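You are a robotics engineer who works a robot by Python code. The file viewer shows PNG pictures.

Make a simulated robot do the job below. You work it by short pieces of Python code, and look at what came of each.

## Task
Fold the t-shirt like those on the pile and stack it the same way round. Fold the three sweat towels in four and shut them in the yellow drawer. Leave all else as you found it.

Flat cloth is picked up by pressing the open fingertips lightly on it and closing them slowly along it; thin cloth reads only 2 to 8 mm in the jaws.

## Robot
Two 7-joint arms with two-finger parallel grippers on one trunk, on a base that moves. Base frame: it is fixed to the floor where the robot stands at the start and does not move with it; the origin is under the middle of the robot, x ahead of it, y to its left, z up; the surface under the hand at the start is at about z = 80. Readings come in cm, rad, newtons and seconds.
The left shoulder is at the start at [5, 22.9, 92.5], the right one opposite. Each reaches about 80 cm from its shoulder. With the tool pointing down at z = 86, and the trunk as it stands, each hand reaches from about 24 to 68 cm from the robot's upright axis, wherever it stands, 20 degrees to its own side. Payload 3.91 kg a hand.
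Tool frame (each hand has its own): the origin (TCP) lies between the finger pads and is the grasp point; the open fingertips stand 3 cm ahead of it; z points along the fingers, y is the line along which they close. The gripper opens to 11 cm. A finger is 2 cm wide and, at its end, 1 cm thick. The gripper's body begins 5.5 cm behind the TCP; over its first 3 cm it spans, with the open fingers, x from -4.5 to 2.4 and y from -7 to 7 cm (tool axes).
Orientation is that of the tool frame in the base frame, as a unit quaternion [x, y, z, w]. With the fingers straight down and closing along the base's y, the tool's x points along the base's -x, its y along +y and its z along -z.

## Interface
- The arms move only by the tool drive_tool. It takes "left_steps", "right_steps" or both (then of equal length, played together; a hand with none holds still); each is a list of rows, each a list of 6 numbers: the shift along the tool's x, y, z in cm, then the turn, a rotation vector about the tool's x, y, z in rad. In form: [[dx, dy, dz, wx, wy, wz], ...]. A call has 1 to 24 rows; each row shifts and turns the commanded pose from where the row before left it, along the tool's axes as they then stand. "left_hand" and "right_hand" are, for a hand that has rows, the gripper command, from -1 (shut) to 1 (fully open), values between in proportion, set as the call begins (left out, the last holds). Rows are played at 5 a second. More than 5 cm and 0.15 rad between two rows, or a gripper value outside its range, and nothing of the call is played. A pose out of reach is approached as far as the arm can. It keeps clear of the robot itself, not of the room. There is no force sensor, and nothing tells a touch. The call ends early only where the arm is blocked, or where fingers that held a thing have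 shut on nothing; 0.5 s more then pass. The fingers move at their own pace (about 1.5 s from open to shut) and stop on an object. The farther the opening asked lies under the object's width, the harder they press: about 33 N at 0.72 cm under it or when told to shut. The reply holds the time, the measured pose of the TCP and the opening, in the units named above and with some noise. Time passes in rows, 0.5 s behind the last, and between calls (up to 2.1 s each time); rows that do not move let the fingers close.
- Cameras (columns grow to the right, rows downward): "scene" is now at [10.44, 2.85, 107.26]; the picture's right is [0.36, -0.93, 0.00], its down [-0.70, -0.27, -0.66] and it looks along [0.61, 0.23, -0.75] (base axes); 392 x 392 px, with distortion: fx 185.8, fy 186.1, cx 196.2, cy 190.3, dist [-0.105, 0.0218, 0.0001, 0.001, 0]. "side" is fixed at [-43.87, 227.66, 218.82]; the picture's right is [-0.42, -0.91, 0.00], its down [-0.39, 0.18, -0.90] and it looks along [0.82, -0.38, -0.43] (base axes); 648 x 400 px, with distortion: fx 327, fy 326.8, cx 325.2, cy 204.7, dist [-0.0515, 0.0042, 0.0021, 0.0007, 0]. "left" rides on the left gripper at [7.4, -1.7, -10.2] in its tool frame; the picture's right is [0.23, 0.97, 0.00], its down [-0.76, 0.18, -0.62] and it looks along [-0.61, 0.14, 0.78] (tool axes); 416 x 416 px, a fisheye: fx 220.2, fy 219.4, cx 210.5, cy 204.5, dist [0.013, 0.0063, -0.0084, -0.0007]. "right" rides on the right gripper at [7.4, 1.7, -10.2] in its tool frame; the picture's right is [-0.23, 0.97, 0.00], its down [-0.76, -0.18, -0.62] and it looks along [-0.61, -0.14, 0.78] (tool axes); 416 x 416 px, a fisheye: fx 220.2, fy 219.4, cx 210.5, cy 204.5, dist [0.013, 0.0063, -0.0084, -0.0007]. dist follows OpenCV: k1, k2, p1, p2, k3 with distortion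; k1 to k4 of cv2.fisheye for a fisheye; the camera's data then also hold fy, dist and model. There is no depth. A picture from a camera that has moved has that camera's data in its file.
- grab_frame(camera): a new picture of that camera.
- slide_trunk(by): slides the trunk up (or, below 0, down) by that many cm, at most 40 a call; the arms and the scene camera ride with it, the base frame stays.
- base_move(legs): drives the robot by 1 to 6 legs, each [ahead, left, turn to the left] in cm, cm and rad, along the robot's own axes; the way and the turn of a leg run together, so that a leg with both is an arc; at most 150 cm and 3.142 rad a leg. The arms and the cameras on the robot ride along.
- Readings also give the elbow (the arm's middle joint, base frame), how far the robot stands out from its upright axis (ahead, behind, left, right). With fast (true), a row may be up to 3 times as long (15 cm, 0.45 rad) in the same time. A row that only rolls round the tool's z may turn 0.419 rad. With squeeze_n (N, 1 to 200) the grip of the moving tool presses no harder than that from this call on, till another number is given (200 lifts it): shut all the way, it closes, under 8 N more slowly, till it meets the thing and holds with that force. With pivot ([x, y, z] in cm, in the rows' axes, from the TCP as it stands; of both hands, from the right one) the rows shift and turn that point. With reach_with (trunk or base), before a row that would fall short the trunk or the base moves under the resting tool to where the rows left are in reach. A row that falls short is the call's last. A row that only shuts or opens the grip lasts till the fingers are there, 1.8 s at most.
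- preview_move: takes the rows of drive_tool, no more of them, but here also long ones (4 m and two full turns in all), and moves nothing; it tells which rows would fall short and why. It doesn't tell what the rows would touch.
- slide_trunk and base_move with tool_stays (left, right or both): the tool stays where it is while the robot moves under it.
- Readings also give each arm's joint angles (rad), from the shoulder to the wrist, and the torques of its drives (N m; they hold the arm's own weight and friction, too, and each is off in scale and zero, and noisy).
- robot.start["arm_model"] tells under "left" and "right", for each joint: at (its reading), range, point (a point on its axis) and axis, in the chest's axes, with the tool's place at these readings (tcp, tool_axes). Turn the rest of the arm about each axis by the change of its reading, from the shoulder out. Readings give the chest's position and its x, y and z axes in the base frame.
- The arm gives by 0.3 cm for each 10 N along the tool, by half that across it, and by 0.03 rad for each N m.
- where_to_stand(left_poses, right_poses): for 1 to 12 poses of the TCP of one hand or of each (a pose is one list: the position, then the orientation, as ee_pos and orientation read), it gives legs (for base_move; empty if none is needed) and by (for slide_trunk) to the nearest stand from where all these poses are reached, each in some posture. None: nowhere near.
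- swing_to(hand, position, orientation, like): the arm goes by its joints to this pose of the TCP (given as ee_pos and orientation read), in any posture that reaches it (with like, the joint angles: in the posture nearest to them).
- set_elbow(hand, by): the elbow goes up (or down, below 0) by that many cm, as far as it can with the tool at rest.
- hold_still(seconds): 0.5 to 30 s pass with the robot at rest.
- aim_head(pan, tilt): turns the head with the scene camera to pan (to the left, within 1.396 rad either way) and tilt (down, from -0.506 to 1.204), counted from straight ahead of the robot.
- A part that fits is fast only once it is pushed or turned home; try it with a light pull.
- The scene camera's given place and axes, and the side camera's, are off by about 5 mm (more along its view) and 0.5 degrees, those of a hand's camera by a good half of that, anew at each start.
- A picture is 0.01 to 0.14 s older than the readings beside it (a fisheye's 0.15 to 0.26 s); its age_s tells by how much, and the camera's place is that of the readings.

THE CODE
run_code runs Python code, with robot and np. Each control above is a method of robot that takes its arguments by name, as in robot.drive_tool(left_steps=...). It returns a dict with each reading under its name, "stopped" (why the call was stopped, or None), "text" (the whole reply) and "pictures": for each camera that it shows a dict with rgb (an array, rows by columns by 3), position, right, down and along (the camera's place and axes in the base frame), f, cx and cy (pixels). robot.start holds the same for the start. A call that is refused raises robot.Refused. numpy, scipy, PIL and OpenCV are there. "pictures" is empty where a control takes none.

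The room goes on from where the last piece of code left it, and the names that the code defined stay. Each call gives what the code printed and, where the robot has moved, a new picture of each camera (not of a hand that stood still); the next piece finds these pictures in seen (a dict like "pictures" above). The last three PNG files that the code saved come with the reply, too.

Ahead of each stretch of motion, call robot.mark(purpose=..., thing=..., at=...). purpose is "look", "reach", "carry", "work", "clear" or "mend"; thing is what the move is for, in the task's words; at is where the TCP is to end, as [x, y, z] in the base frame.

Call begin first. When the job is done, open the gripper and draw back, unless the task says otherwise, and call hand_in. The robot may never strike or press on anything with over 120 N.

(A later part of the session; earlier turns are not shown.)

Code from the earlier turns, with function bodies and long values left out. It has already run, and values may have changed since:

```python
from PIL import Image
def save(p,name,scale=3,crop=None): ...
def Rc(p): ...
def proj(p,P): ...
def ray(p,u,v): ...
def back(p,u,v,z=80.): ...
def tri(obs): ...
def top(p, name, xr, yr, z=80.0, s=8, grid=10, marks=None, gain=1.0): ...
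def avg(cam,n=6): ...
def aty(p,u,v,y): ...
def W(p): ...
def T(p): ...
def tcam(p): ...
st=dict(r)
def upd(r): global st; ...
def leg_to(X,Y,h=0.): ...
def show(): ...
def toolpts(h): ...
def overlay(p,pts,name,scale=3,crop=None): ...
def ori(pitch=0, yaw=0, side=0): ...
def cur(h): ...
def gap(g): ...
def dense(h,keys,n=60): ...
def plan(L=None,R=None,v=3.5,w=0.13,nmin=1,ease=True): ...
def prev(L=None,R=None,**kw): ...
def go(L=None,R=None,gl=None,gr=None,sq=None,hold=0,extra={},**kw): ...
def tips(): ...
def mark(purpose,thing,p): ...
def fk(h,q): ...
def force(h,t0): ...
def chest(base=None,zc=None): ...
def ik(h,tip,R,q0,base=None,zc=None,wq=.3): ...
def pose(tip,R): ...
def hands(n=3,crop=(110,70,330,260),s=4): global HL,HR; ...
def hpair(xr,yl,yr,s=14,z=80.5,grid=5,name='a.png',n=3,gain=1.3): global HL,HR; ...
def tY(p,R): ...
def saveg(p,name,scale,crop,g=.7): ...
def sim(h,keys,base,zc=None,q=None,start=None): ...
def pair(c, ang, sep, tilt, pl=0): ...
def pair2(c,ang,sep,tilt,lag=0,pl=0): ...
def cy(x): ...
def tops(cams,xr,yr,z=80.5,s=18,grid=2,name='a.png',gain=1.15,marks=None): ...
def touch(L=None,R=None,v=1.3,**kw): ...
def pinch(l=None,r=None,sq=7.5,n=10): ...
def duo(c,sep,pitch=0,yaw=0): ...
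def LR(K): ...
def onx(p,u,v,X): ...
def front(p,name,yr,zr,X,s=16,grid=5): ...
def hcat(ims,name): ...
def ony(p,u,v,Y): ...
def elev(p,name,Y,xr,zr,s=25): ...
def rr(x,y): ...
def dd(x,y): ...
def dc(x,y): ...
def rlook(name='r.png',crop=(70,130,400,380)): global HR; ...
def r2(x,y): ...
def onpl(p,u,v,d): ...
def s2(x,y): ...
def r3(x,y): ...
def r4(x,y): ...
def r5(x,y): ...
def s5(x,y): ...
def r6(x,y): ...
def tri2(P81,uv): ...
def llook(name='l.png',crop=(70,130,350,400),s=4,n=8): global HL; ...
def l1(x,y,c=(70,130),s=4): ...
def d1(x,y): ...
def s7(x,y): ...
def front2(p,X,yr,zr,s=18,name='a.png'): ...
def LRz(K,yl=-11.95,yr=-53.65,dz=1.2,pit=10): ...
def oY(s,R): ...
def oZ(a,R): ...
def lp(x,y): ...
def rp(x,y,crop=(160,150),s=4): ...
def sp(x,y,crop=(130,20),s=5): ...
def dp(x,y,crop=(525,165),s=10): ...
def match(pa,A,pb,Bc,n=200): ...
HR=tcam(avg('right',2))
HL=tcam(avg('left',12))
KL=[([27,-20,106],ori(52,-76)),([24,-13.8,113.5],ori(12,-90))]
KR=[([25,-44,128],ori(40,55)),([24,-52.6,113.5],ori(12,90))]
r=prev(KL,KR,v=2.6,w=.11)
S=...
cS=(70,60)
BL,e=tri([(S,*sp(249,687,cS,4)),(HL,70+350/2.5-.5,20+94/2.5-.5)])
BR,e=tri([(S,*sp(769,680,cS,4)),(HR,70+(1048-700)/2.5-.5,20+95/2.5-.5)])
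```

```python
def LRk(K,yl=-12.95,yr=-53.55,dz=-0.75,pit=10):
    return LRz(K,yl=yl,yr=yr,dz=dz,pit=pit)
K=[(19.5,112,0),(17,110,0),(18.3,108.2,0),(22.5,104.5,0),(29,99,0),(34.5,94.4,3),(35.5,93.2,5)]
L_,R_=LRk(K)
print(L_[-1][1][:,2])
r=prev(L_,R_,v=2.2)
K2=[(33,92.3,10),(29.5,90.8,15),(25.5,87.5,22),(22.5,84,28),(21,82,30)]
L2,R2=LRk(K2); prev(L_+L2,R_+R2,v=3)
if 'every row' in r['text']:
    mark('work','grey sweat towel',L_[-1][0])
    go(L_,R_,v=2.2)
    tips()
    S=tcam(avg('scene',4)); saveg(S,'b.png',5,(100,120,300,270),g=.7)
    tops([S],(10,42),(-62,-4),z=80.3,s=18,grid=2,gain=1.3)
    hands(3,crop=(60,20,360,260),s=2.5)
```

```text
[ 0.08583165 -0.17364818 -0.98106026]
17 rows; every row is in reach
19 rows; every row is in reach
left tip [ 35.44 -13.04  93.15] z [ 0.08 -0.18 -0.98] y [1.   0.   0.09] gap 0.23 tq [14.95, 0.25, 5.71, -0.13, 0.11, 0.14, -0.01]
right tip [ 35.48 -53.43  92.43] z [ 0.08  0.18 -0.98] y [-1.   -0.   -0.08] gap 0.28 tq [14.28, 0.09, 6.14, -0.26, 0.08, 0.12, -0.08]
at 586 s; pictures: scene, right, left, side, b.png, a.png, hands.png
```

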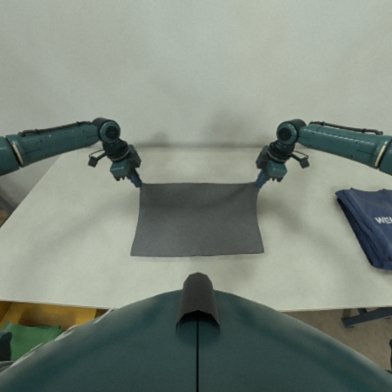

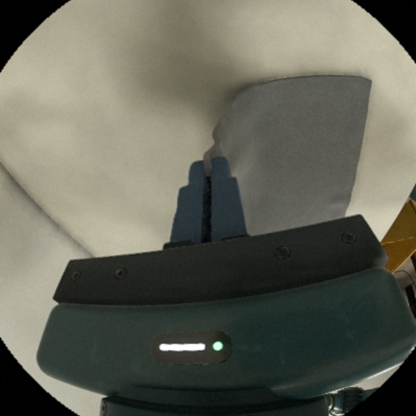

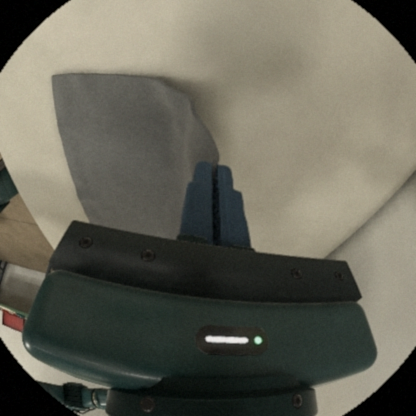

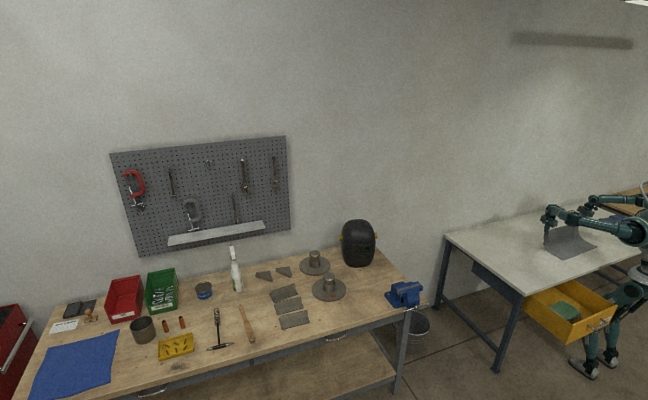

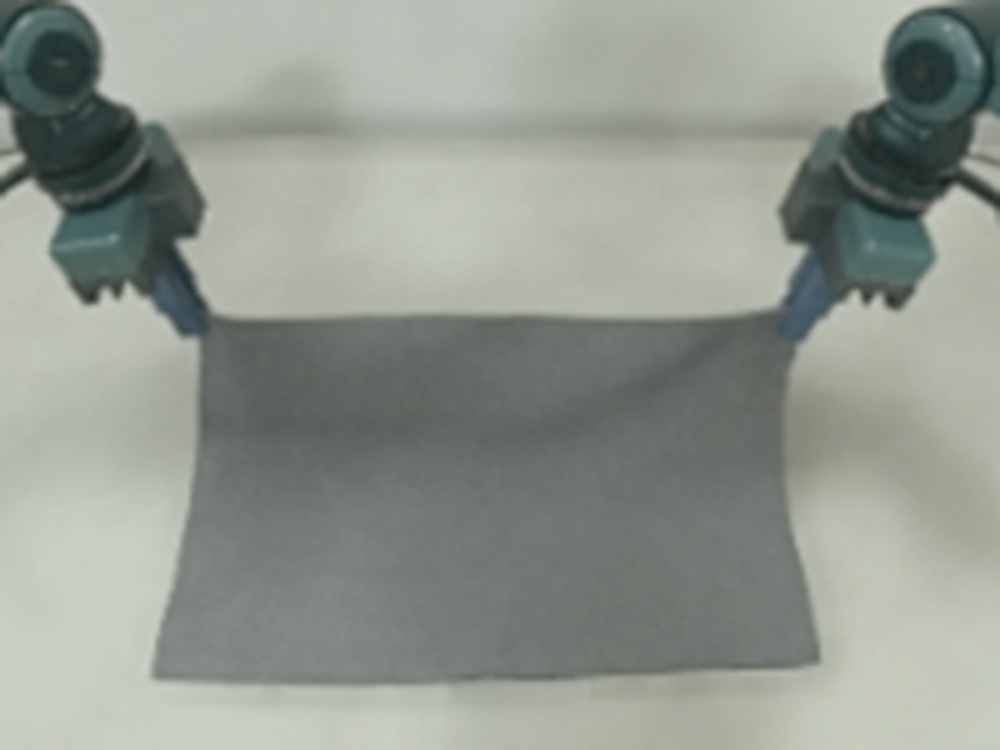

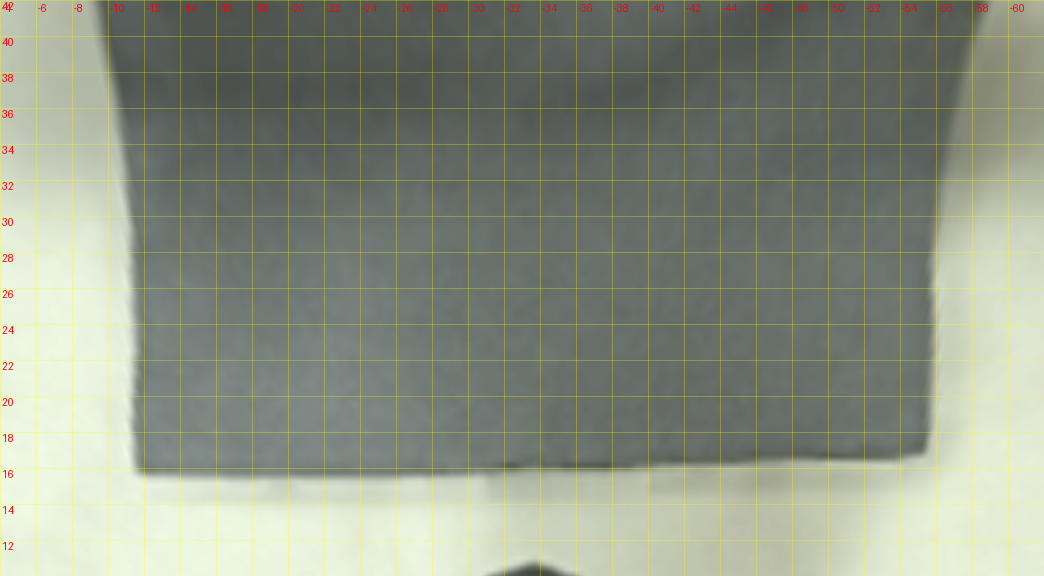

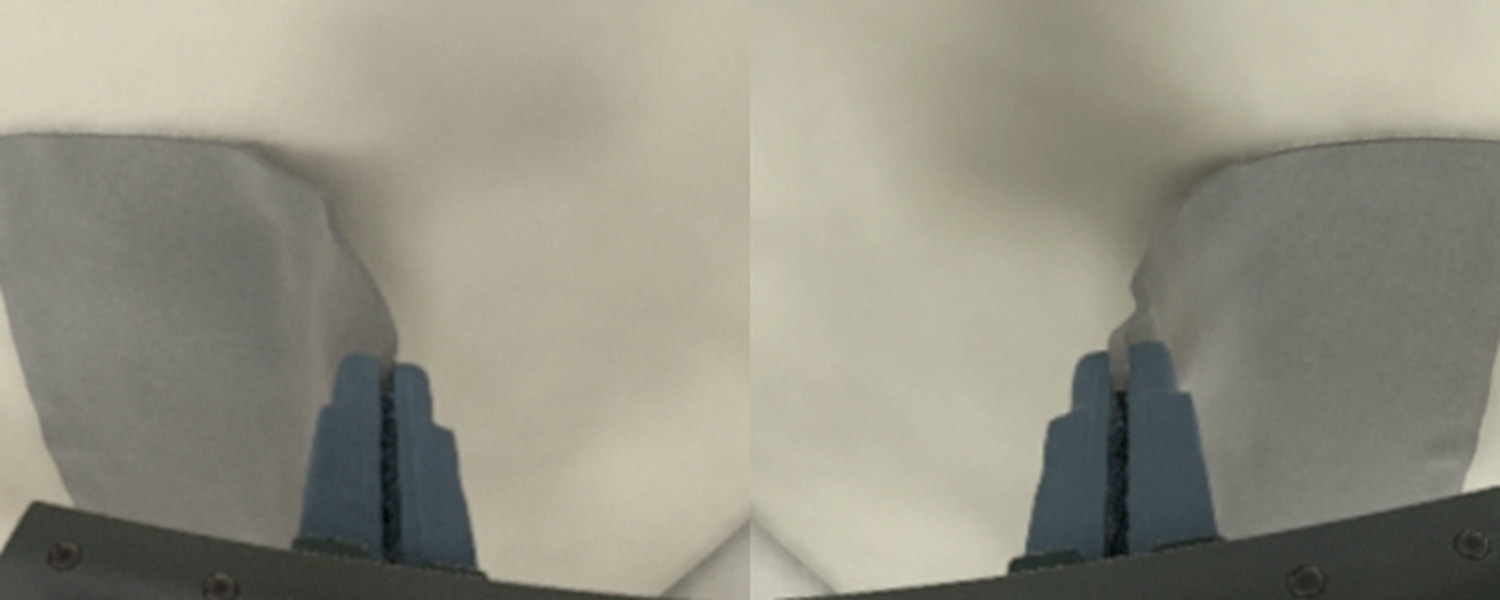

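```python
hpair((10,42),(-24,-4),(-62,-42),s=24,z=80.3,grid=2,gain=1.5)
print(back(HL,52,74,80.3).round(2),back(HR,371,79,80.3).round(2))
```

```text
[ 16.38 -11.33  80.3 ] [ 16.52 -54.86  80.3 ]
at 586 s; pictures: a.png
```

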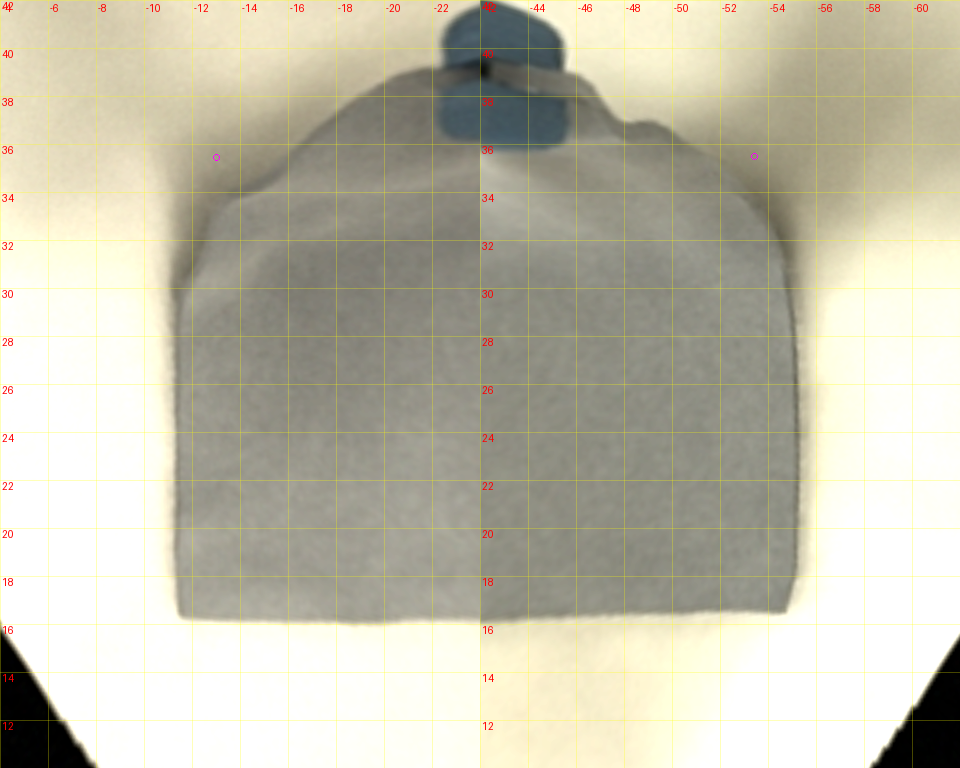

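```python
def pose2(x,z,s,yl,yr,dxr=0,dz=-0.75,pit=10):
    return ([x,yl,z],tY(s,ori(pit,-90))),([x+dxr,yr,z+dz],tY(s,ori(pit,90)))
K=[pose2(33,92.2,10,-12.7,-53.6,0.2),pose2(29,90.3,16,-12.4,-53.8,0.5),pose2(24.5,87.2,24,-12.15,-53.9,0.9,-.6),pose2(20.6,84.0,31,-12.15,-53.9,1.2,-.4)]
L_=[k[0] for k in K]; R_=[k[1] for k in K]
r=prev(L_,R_,v=2.0)
t0={h:st[h+'_joint torques'] for h in ('left','right')}
if 'every row' in r['text']:
    mark('work','grey sweat towel',[17.7,-12,81.6])
    go(L_,R_,v=2.0)
    tips()
    S=tcam(avg('scene',4)); saveg(S,'b.png',6,(110,170,290,280),g=.7)
    hpair((10,38),(-24,-4),(-62,-42),s=24,z=80.3,grid=2,gain=1.5)
    hands(3,crop=(90,40,330,260),s=3)
```

```text
11 rows; every row is in reach
left tip [ 20.67 -12.11  84.04] z [ 0.51 -0.18 -0.84] y [ 0.86 -0.    0.52] gap 0.23 tq [9.19, 2.05, 4.34, 2.14, -0.3, 0.14, -0.06]
right tip [ 21.76 -53.91  83.58] z [ 0.51  0.17 -0.84] y [-0.86 -0.   -0.52] gap 0.28 tq [9.88, 1.89, 4.58, 1.53, -0.32, 0.2, -0.07]
at 589 s; pictures: scene, right, left, side, b.png, a.png, hands.png
```

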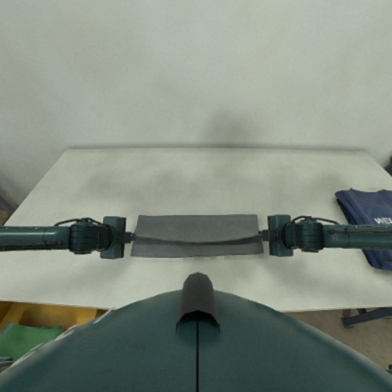

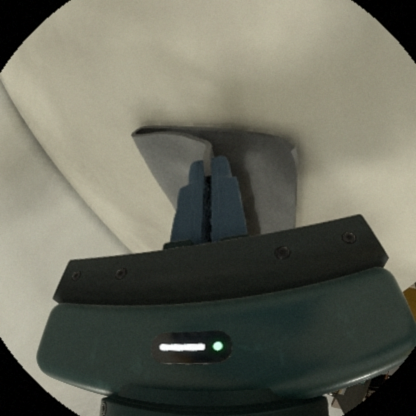

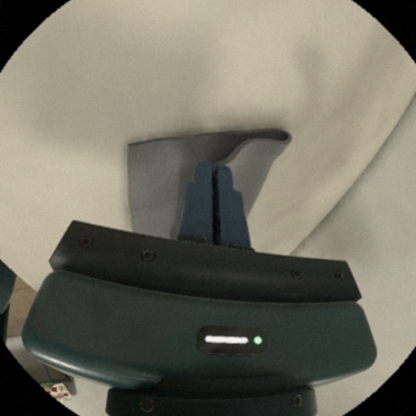

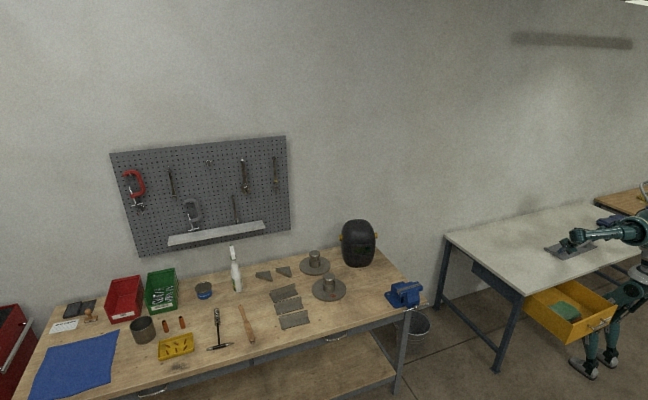

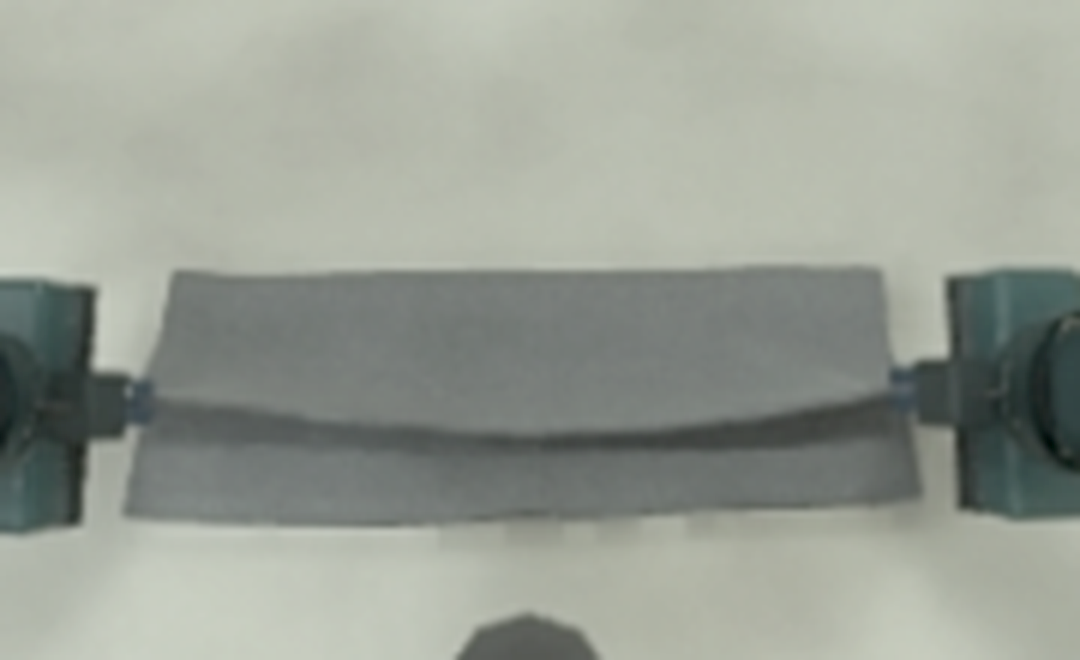

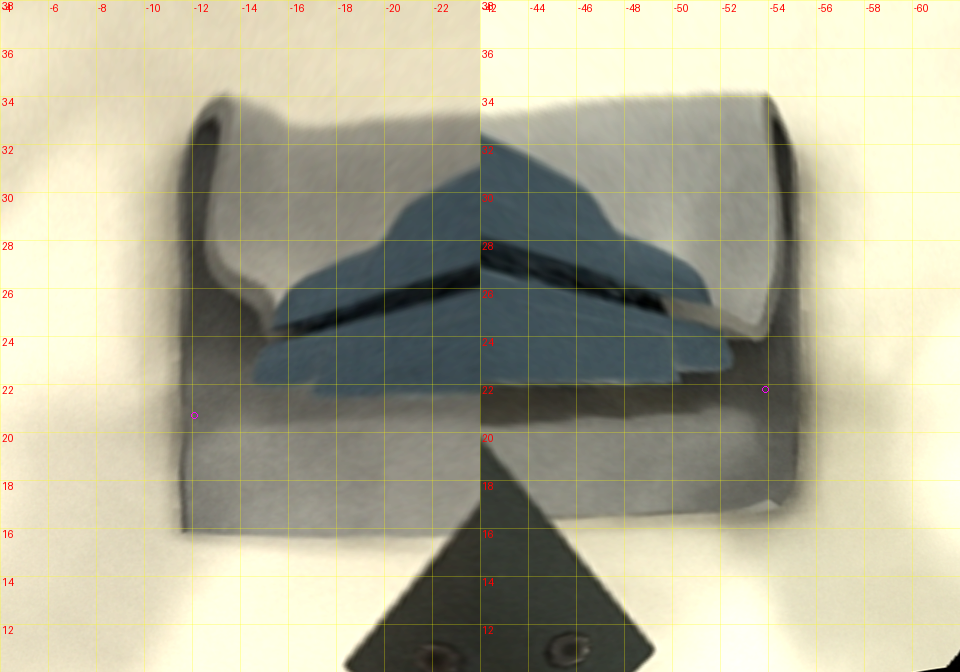

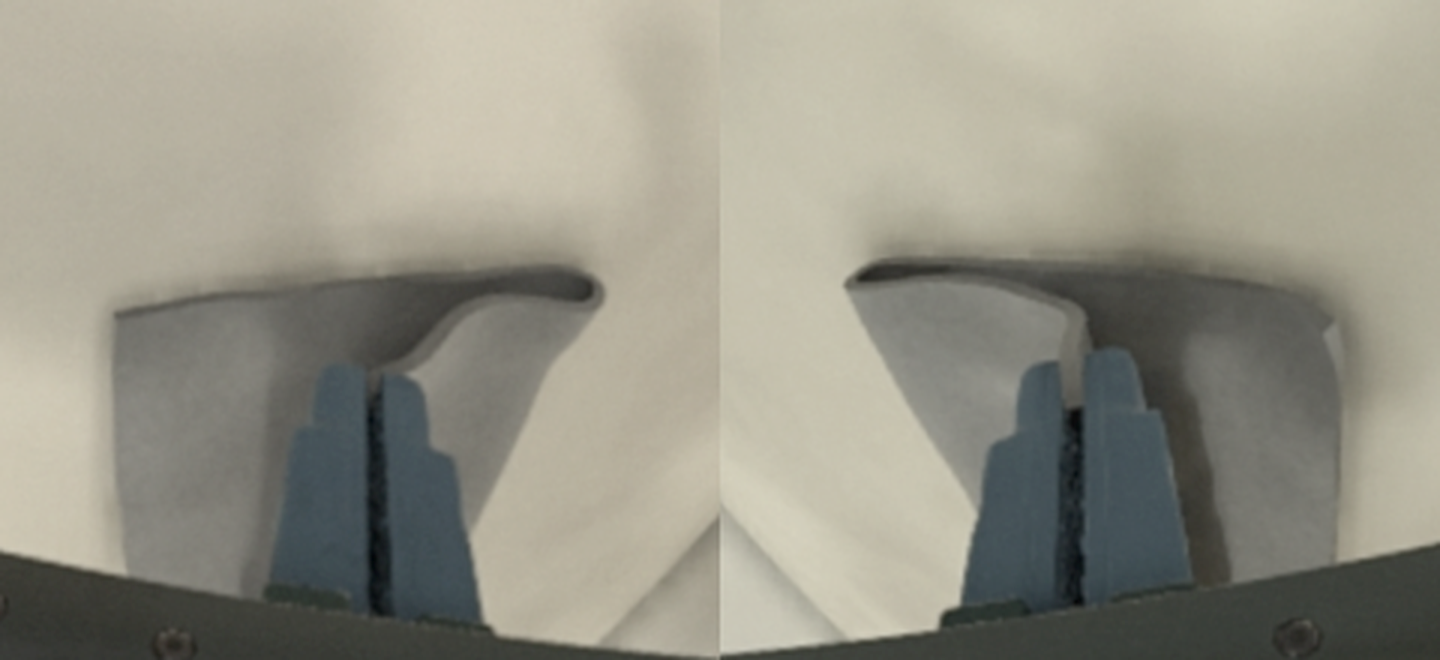

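```python
L_=[([18.6,-12.0,82.9],tY(35,ori(10,-90))),([17.3,-11.85,81.8],tY(38,ori(10,-90)))]
R_=[([20.2,-54.05,82.6],tY(35,ori(10,90))),([19.1,-54.15,81.55],tY(38,ori(10,90)))]
go(L_,R_,v=1.2)
tips()
S=tcam(avg('scene',4)); saveg(S,'b.png',6,(110,170,290,280),g=.7)
hpair((10,38),(-24,-4),(-62,-42),s=24,z=80.5,grid=2,gain=1.5)
hands(3,crop=(90,40,330,260),s=3)
```

```text
left tip [ 17.21 -11.86  81.82] z [ 0.61 -0.17 -0.78] y [0.79 0.   0.61] gap 0.23 tq [7.56, 3.93, 3.61, 3.24, -0.41, -0.05, -0.03]
right tip [ 19.06 -54.14  81.58] z [ 0.61  0.18 -0.78] y [-0.79  0.   -0.61] gap 0.28 tq [8.13, 3.61, 4.27, 3.1, -0.45, -0.04, -0.02]
at 590 s; pictures: scene, right, left, side, b.png, a.png, hands.png
```

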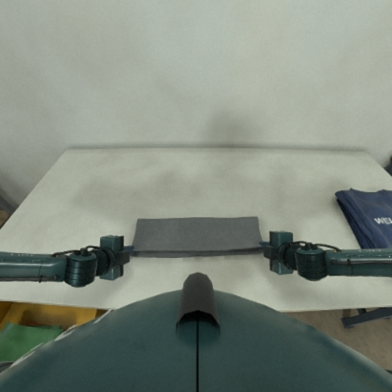

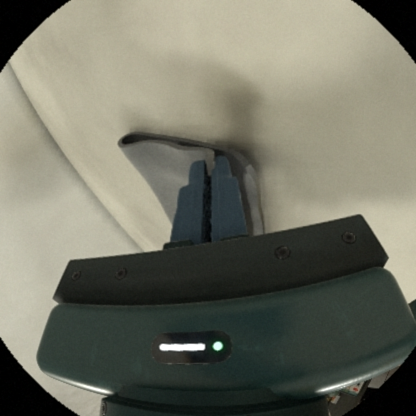

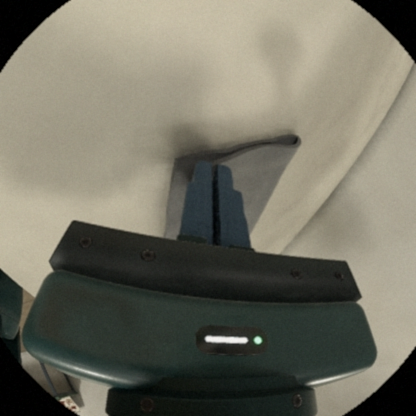

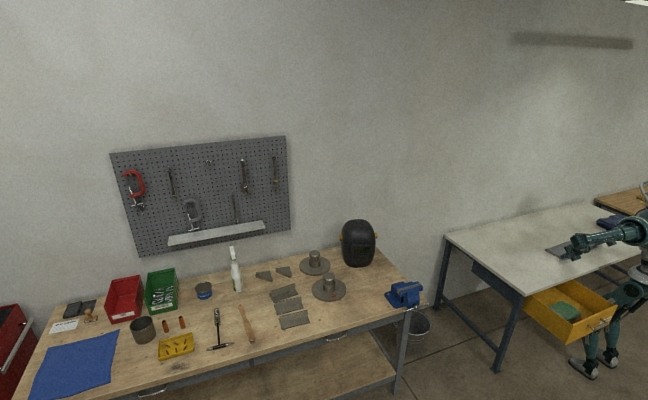

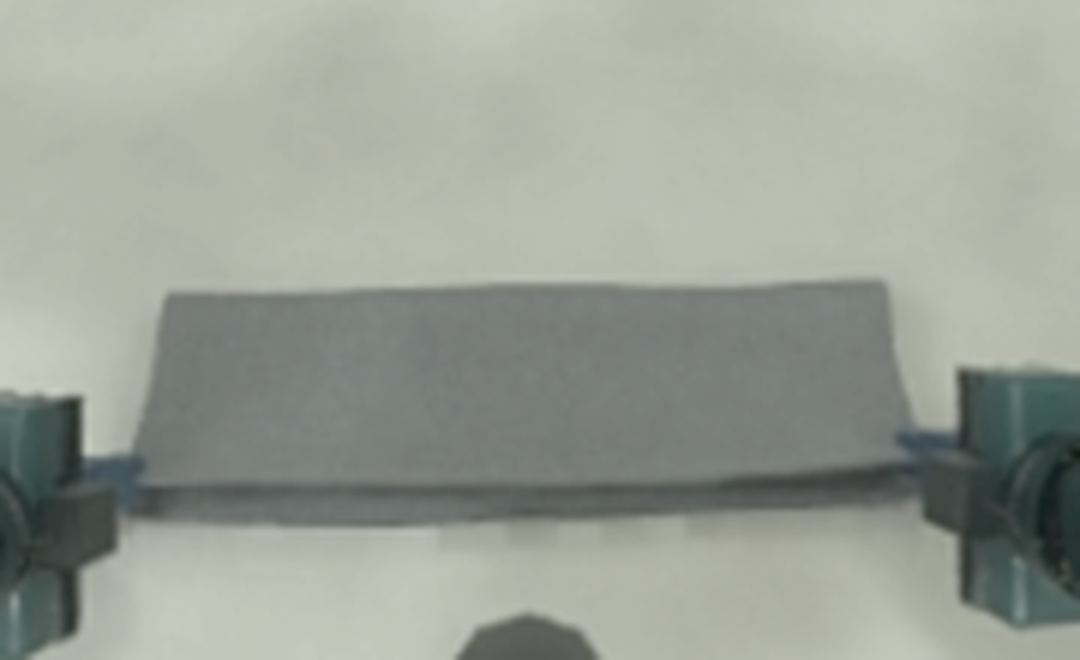

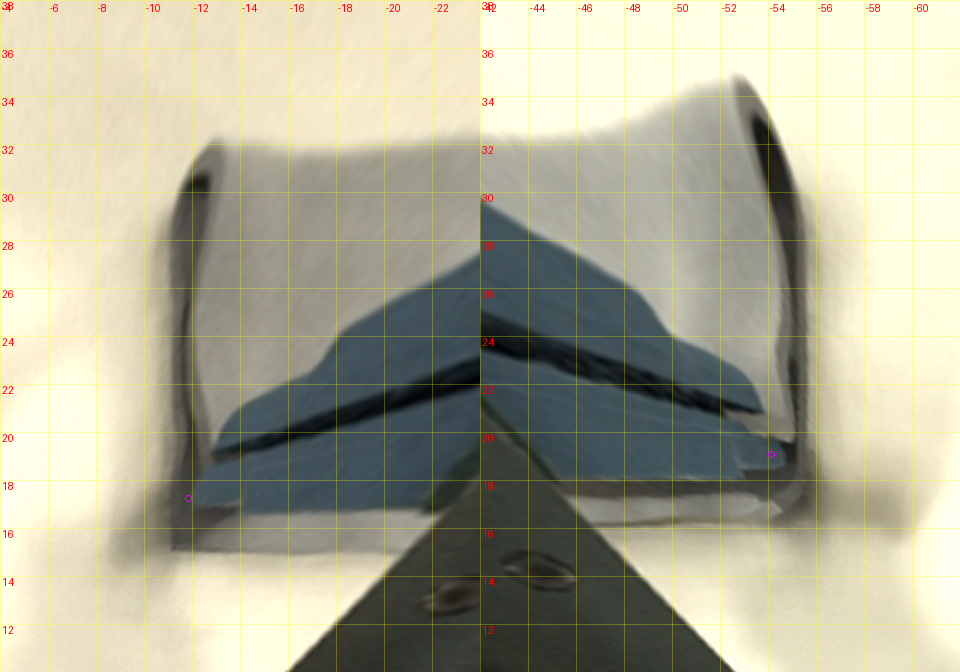

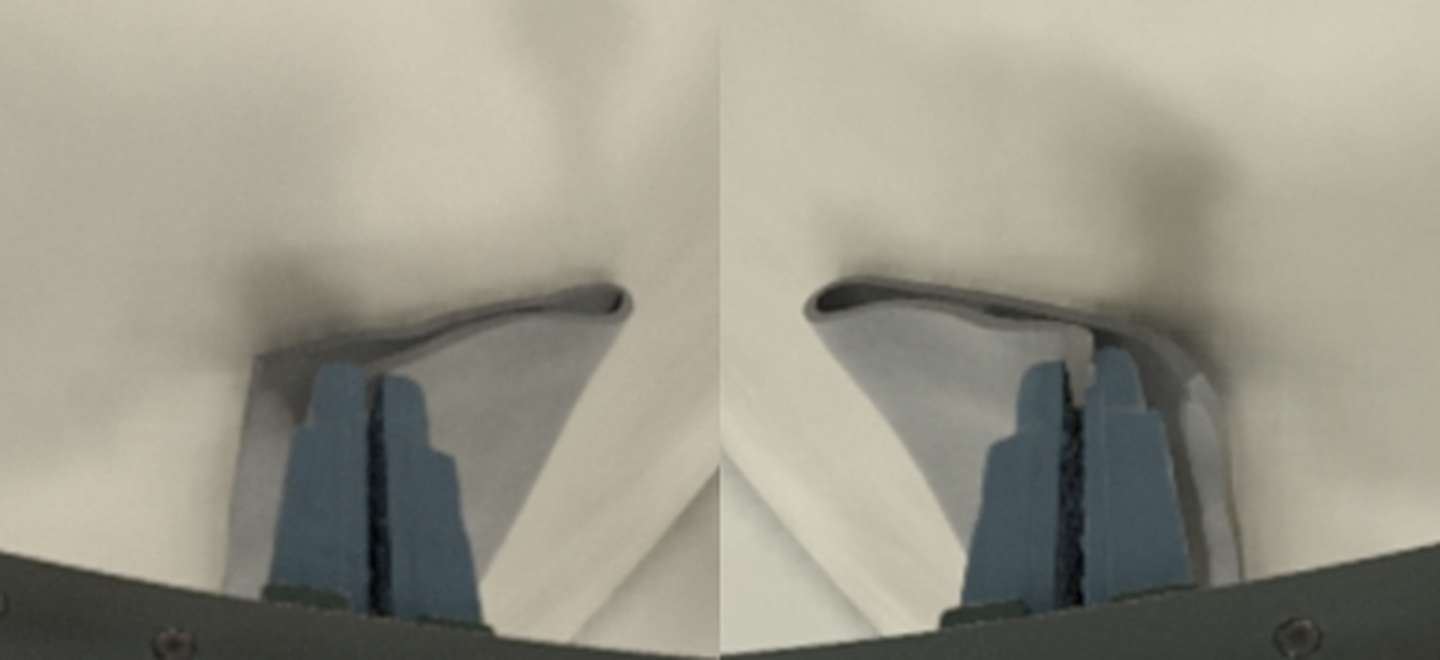

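```python
RL=tY(38,ori(10,-90)); RR=tY(38,ori(10,90))
go([([16.6,-11.8,81.7],RL)],[([18.5,-54.2,81.5],RR)],nmin=2,ease=False)
u=np.array([.79,0,.61])
mark('clear','grey sweat towel',[16,-6,88])
pl=np.array([16.6,-11.8,81.7]); pr=np.array([18.5,-54.2,81.5])
go([(pl+u*.9+[-.3,.3,0],RL)],[(pr+u*.9+[-.3,-.3,0],RR)],gl=2.8,gr=2.8,nmin=3,ease=False)
L_=[(pl+u*.9+[-.9,3.2,.4],RL),(pl+[0,5,6],tY(25,ori(8,-85)))]
R_=[(pr+u*.9+[-.9,-3.4,.4],RR),(pr+[0,-5.5,6],tY(25,ori(8,85)))]
go(L_,R_,v=1.8)
tips()
S=tcam(avg('scene',4)); saveg(S,'b.png',6,(110,170,290,280),g=.7)
hpair((10,38),(-24,-4),(-62,-42),s=24,z=80.5,grid=2,gain=1.5)
hands(3,crop=(90,40,330,260),s=3)
```

```text
left tip [16.49 -6.78 87.72] z [ 0.43 -0.14 -0.89] y [0.9  0.09 0.42] gap 2.83 tq [6.69, 2.69, 4.31, 2.19, -0.3, 0.31, -0.03]
right tip [ 18.41 -59.62  87.54] z [ 0.43  0.14 -0.89] y [-0.9   0.08 -0.42] gap 2.78 tq [7.19, 1.87, 4.3, 1.4, -0.34, 0.17, 0.09]
at 594 s; pictures: scene, right, left, side, b.png, a.png, hands.png
```

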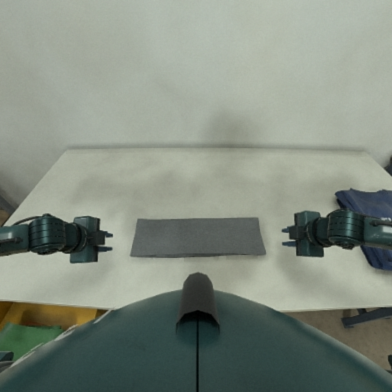

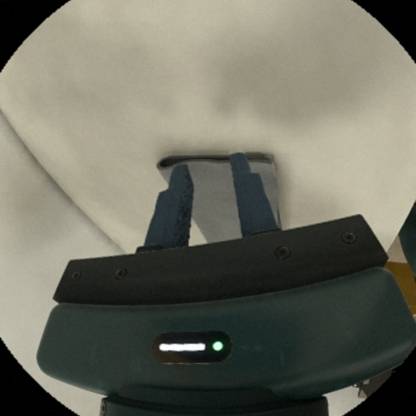

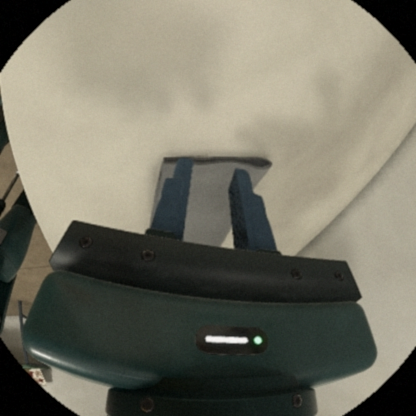

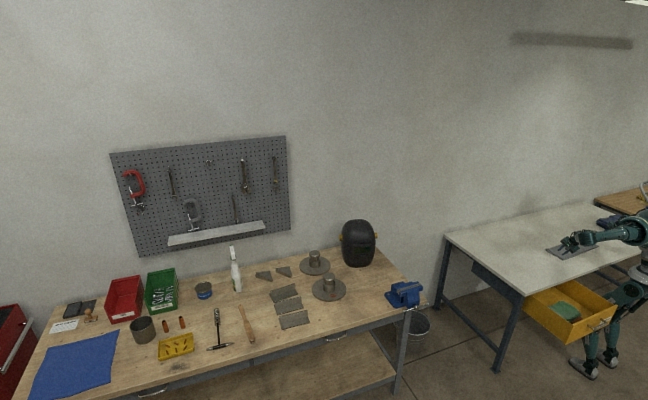

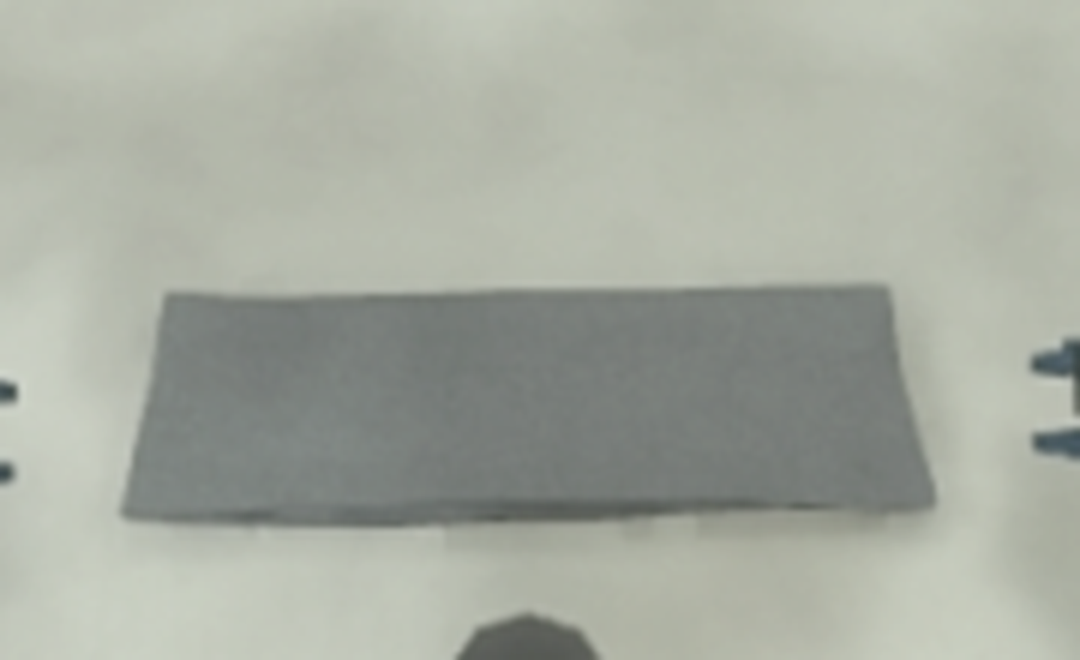

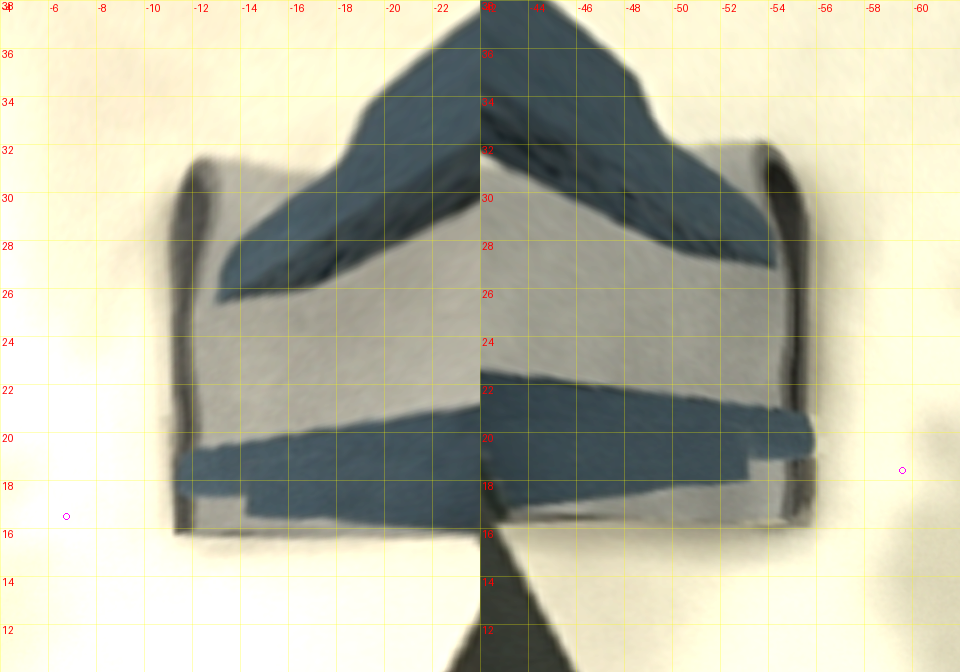

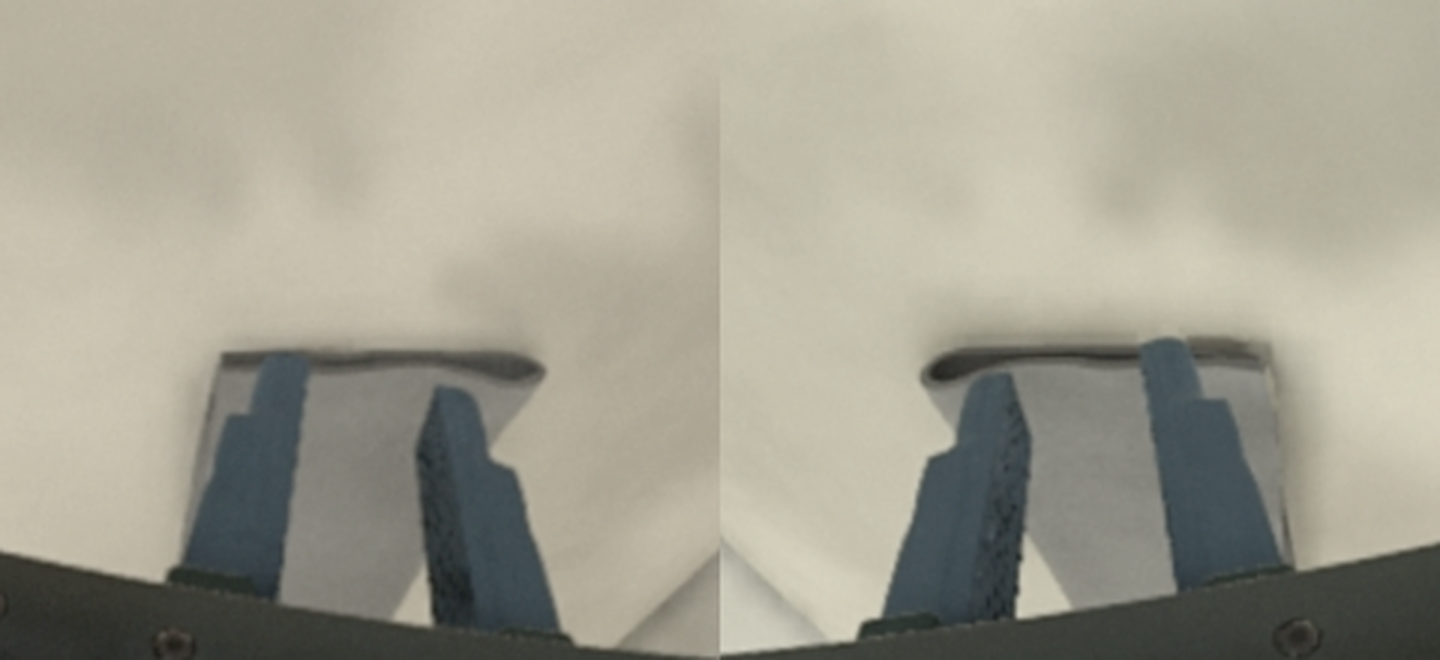

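```python
KL=[([20,-20,90],ori(8,-45)),([23.3,-31.5,87],ori(0,-6)),([23.4,-33.4,83.5],ori(0,1))]
KR=[([17.5,-62,93],tY(15,ori(5,55))),([16.5,-63.5,98],ori(10,20)),([16,-64,100],ori(10,10))]
r=prev(KL,KR,v=3.5)
if 'every row' in r['text']:
    mark('reach','grey sweat towel',[23.4,-33.4,80.35])
    go(KL,KR,v=3.5,gl=7,gr=4.5)
    tips()
    HL=tcam(avg('left',4)); S=tcam(avg('scene',3))
    tops([HL],(10,36),(-60,-6),z=80.6,s=20,grid=2,gain=1.5,marks=[cur('left')[0]])
```

```text
14 rows; every row is in reach
left tip [ 23.58 -33.31  83.51] z [-0.  0. -1.] y [-0.02  1.    0.  ] gap 6.99 tq [13.72, -0.13, 5.43, 1.4, -0.03, 0.09, 0.04]
right tip [ 16.03 -63.97 100.04] z [ 0.17  0.03 -0.98] y [-0.17  0.99 -0.  ] gap 4.49 tq [7.46, -0.14, 5.77, -0.26, 0.01, 0.2, -0.03]
at 597 s; pictures: scene, right, left, side, a.png
```

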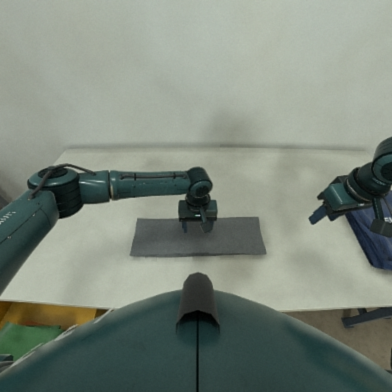

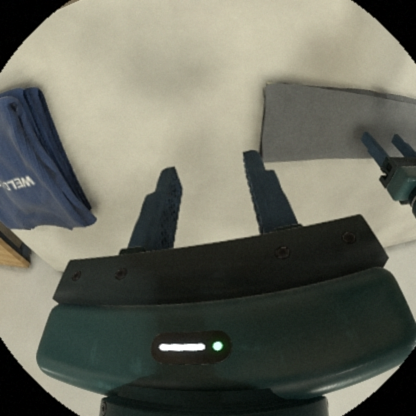

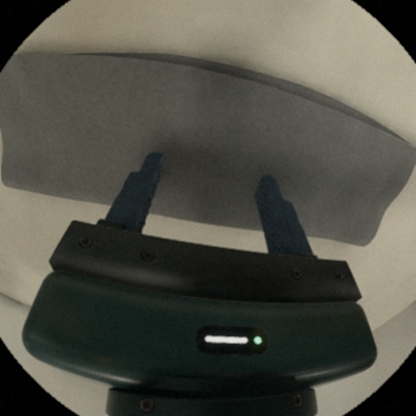

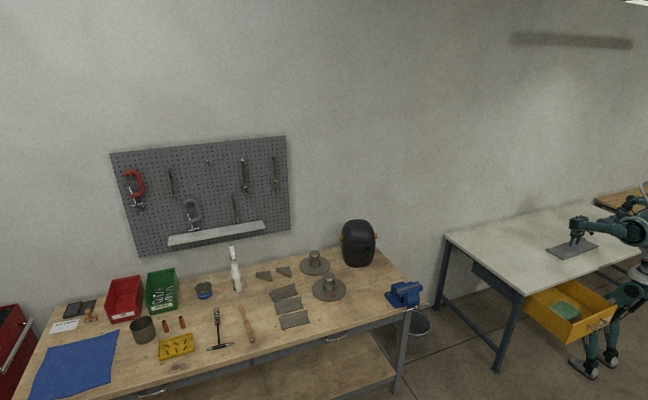

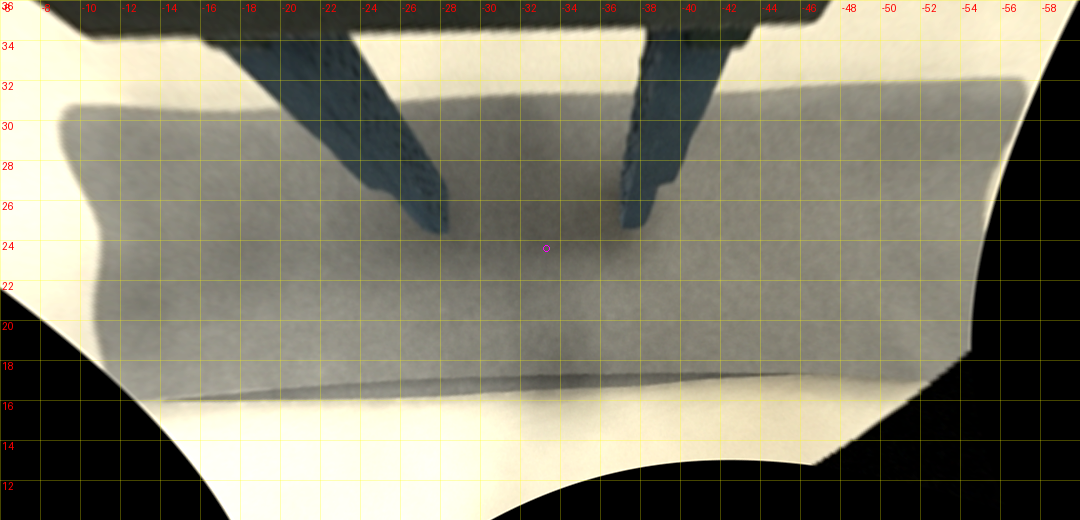

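```python
mark('work','grey sweat towel',[23.3,-33.2,80.35])
touch([([23.3,-33.2,80.35],ori(0,1.5))],None,v=1.3)
pinch(0,None,n=12)
tips()
llook('l.png',crop=(60,130,360,400),s=3,n=4)
```

```text
left tip [ 23.38 -33.21  80.58] over 0.23 F [1.4 0.5 4.6]
gaps 1.29 4.49
left tip [ 23.35 -33.27  80.61] z [ 0.01 -0.01 -1.  ] y [-0.02  1.   -0.01] gap 1.29 tq [11.9, -0.19, 3.79, 0.99, 0.0, -0.01, 0.0]
right tip [ 16.01 -63.98 100.04] z [ 0.17  0.03 -0.98] y [-0.17  0.99  0.  ] gap 4.49 tq [6.8, -0.93, 5.1, -0.3, -0.18, 0.15, 0.0]
at 605 s; pictures: scene, left, side, l.png
```

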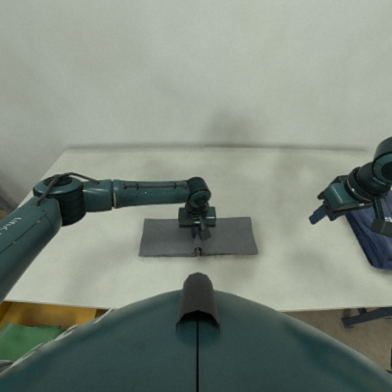

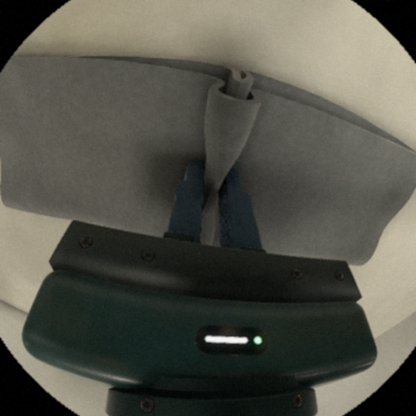

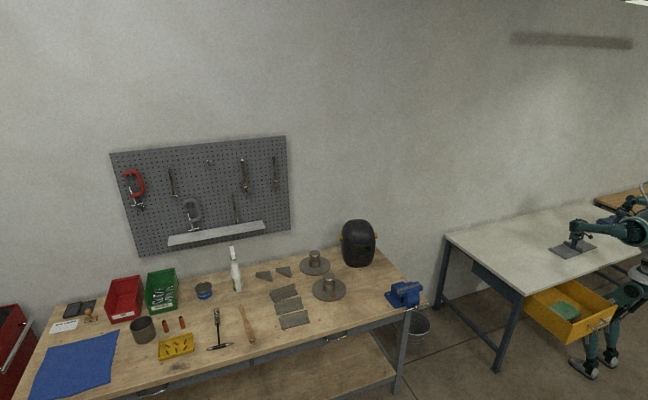

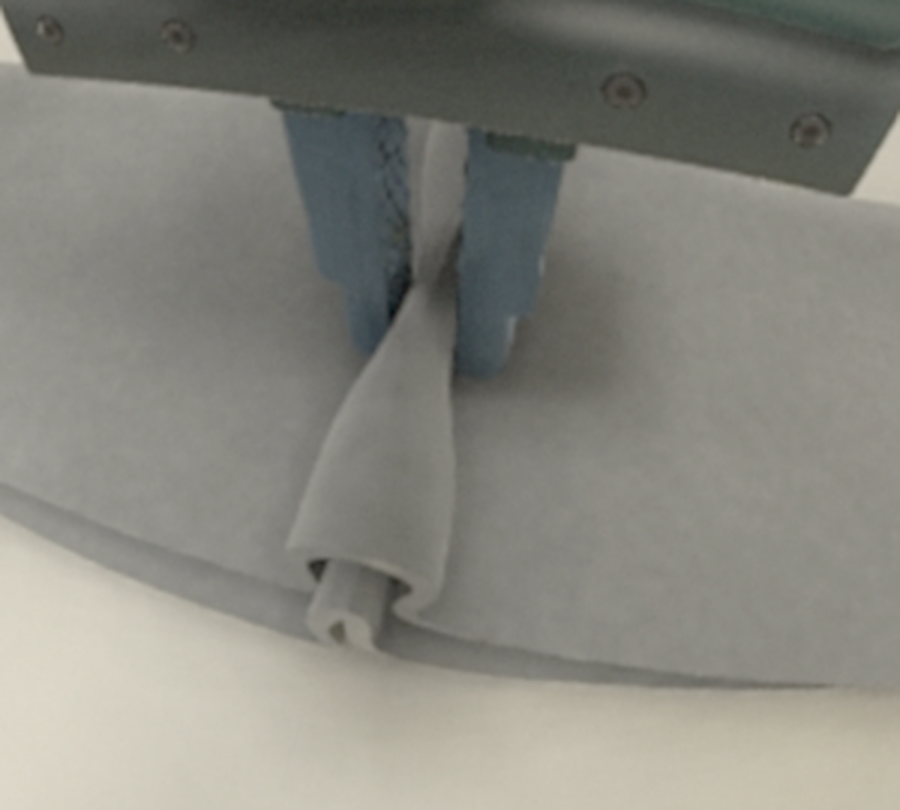

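```python
upd(robot.drive_tool(left_steps=[[0]*6]*2,left_hand=-1,squeeze_n=25)); print(st['left_finger_gap'])
K=[([23.3,-33.2,84],ori(0,1.5)),([23.3,-33.2,104.5],ori(0,1.5))]
mark('work','grey sweat towel',K[-1][0])
go(K,None,v=2.0)
tips()
S=tcam(avg('scene',4)); saveg(S,'b.png',9,(150,150,250,270),g=.7)
llook('l.png',crop=(90,160,330,400),s=4,n=4)
HR=tcam(avg('right',4)); I=Image.fromarray((255*(HR['rgb']/255.)**.6).astype(np.uint8)).rotate(180).crop((0,150,200,380)); I.resize((800,920),Image.LANCZOS).save('r.png')
```

```text
0.99
left tip [ 23.38 -33.11 104.26] z [-0.01 -0.   -1.  ] y [-0.03  1.   -0.  ] gap 0.99 tq [14.43, -0.04, 6.01, -0.29, 0.12, -0.04, -0.03]
right tip [ 16.04 -63.97 100.03] z [ 0.17  0.03 -0.98] y [-0.17  0.99  0.  ] gap 4.49 tq [6.97, -0.51, 5.22, -0.62, -0.14, 0.1, 0.04]
at 611 s; pictures: scene, left, side, b.png, l.png, r.png
```

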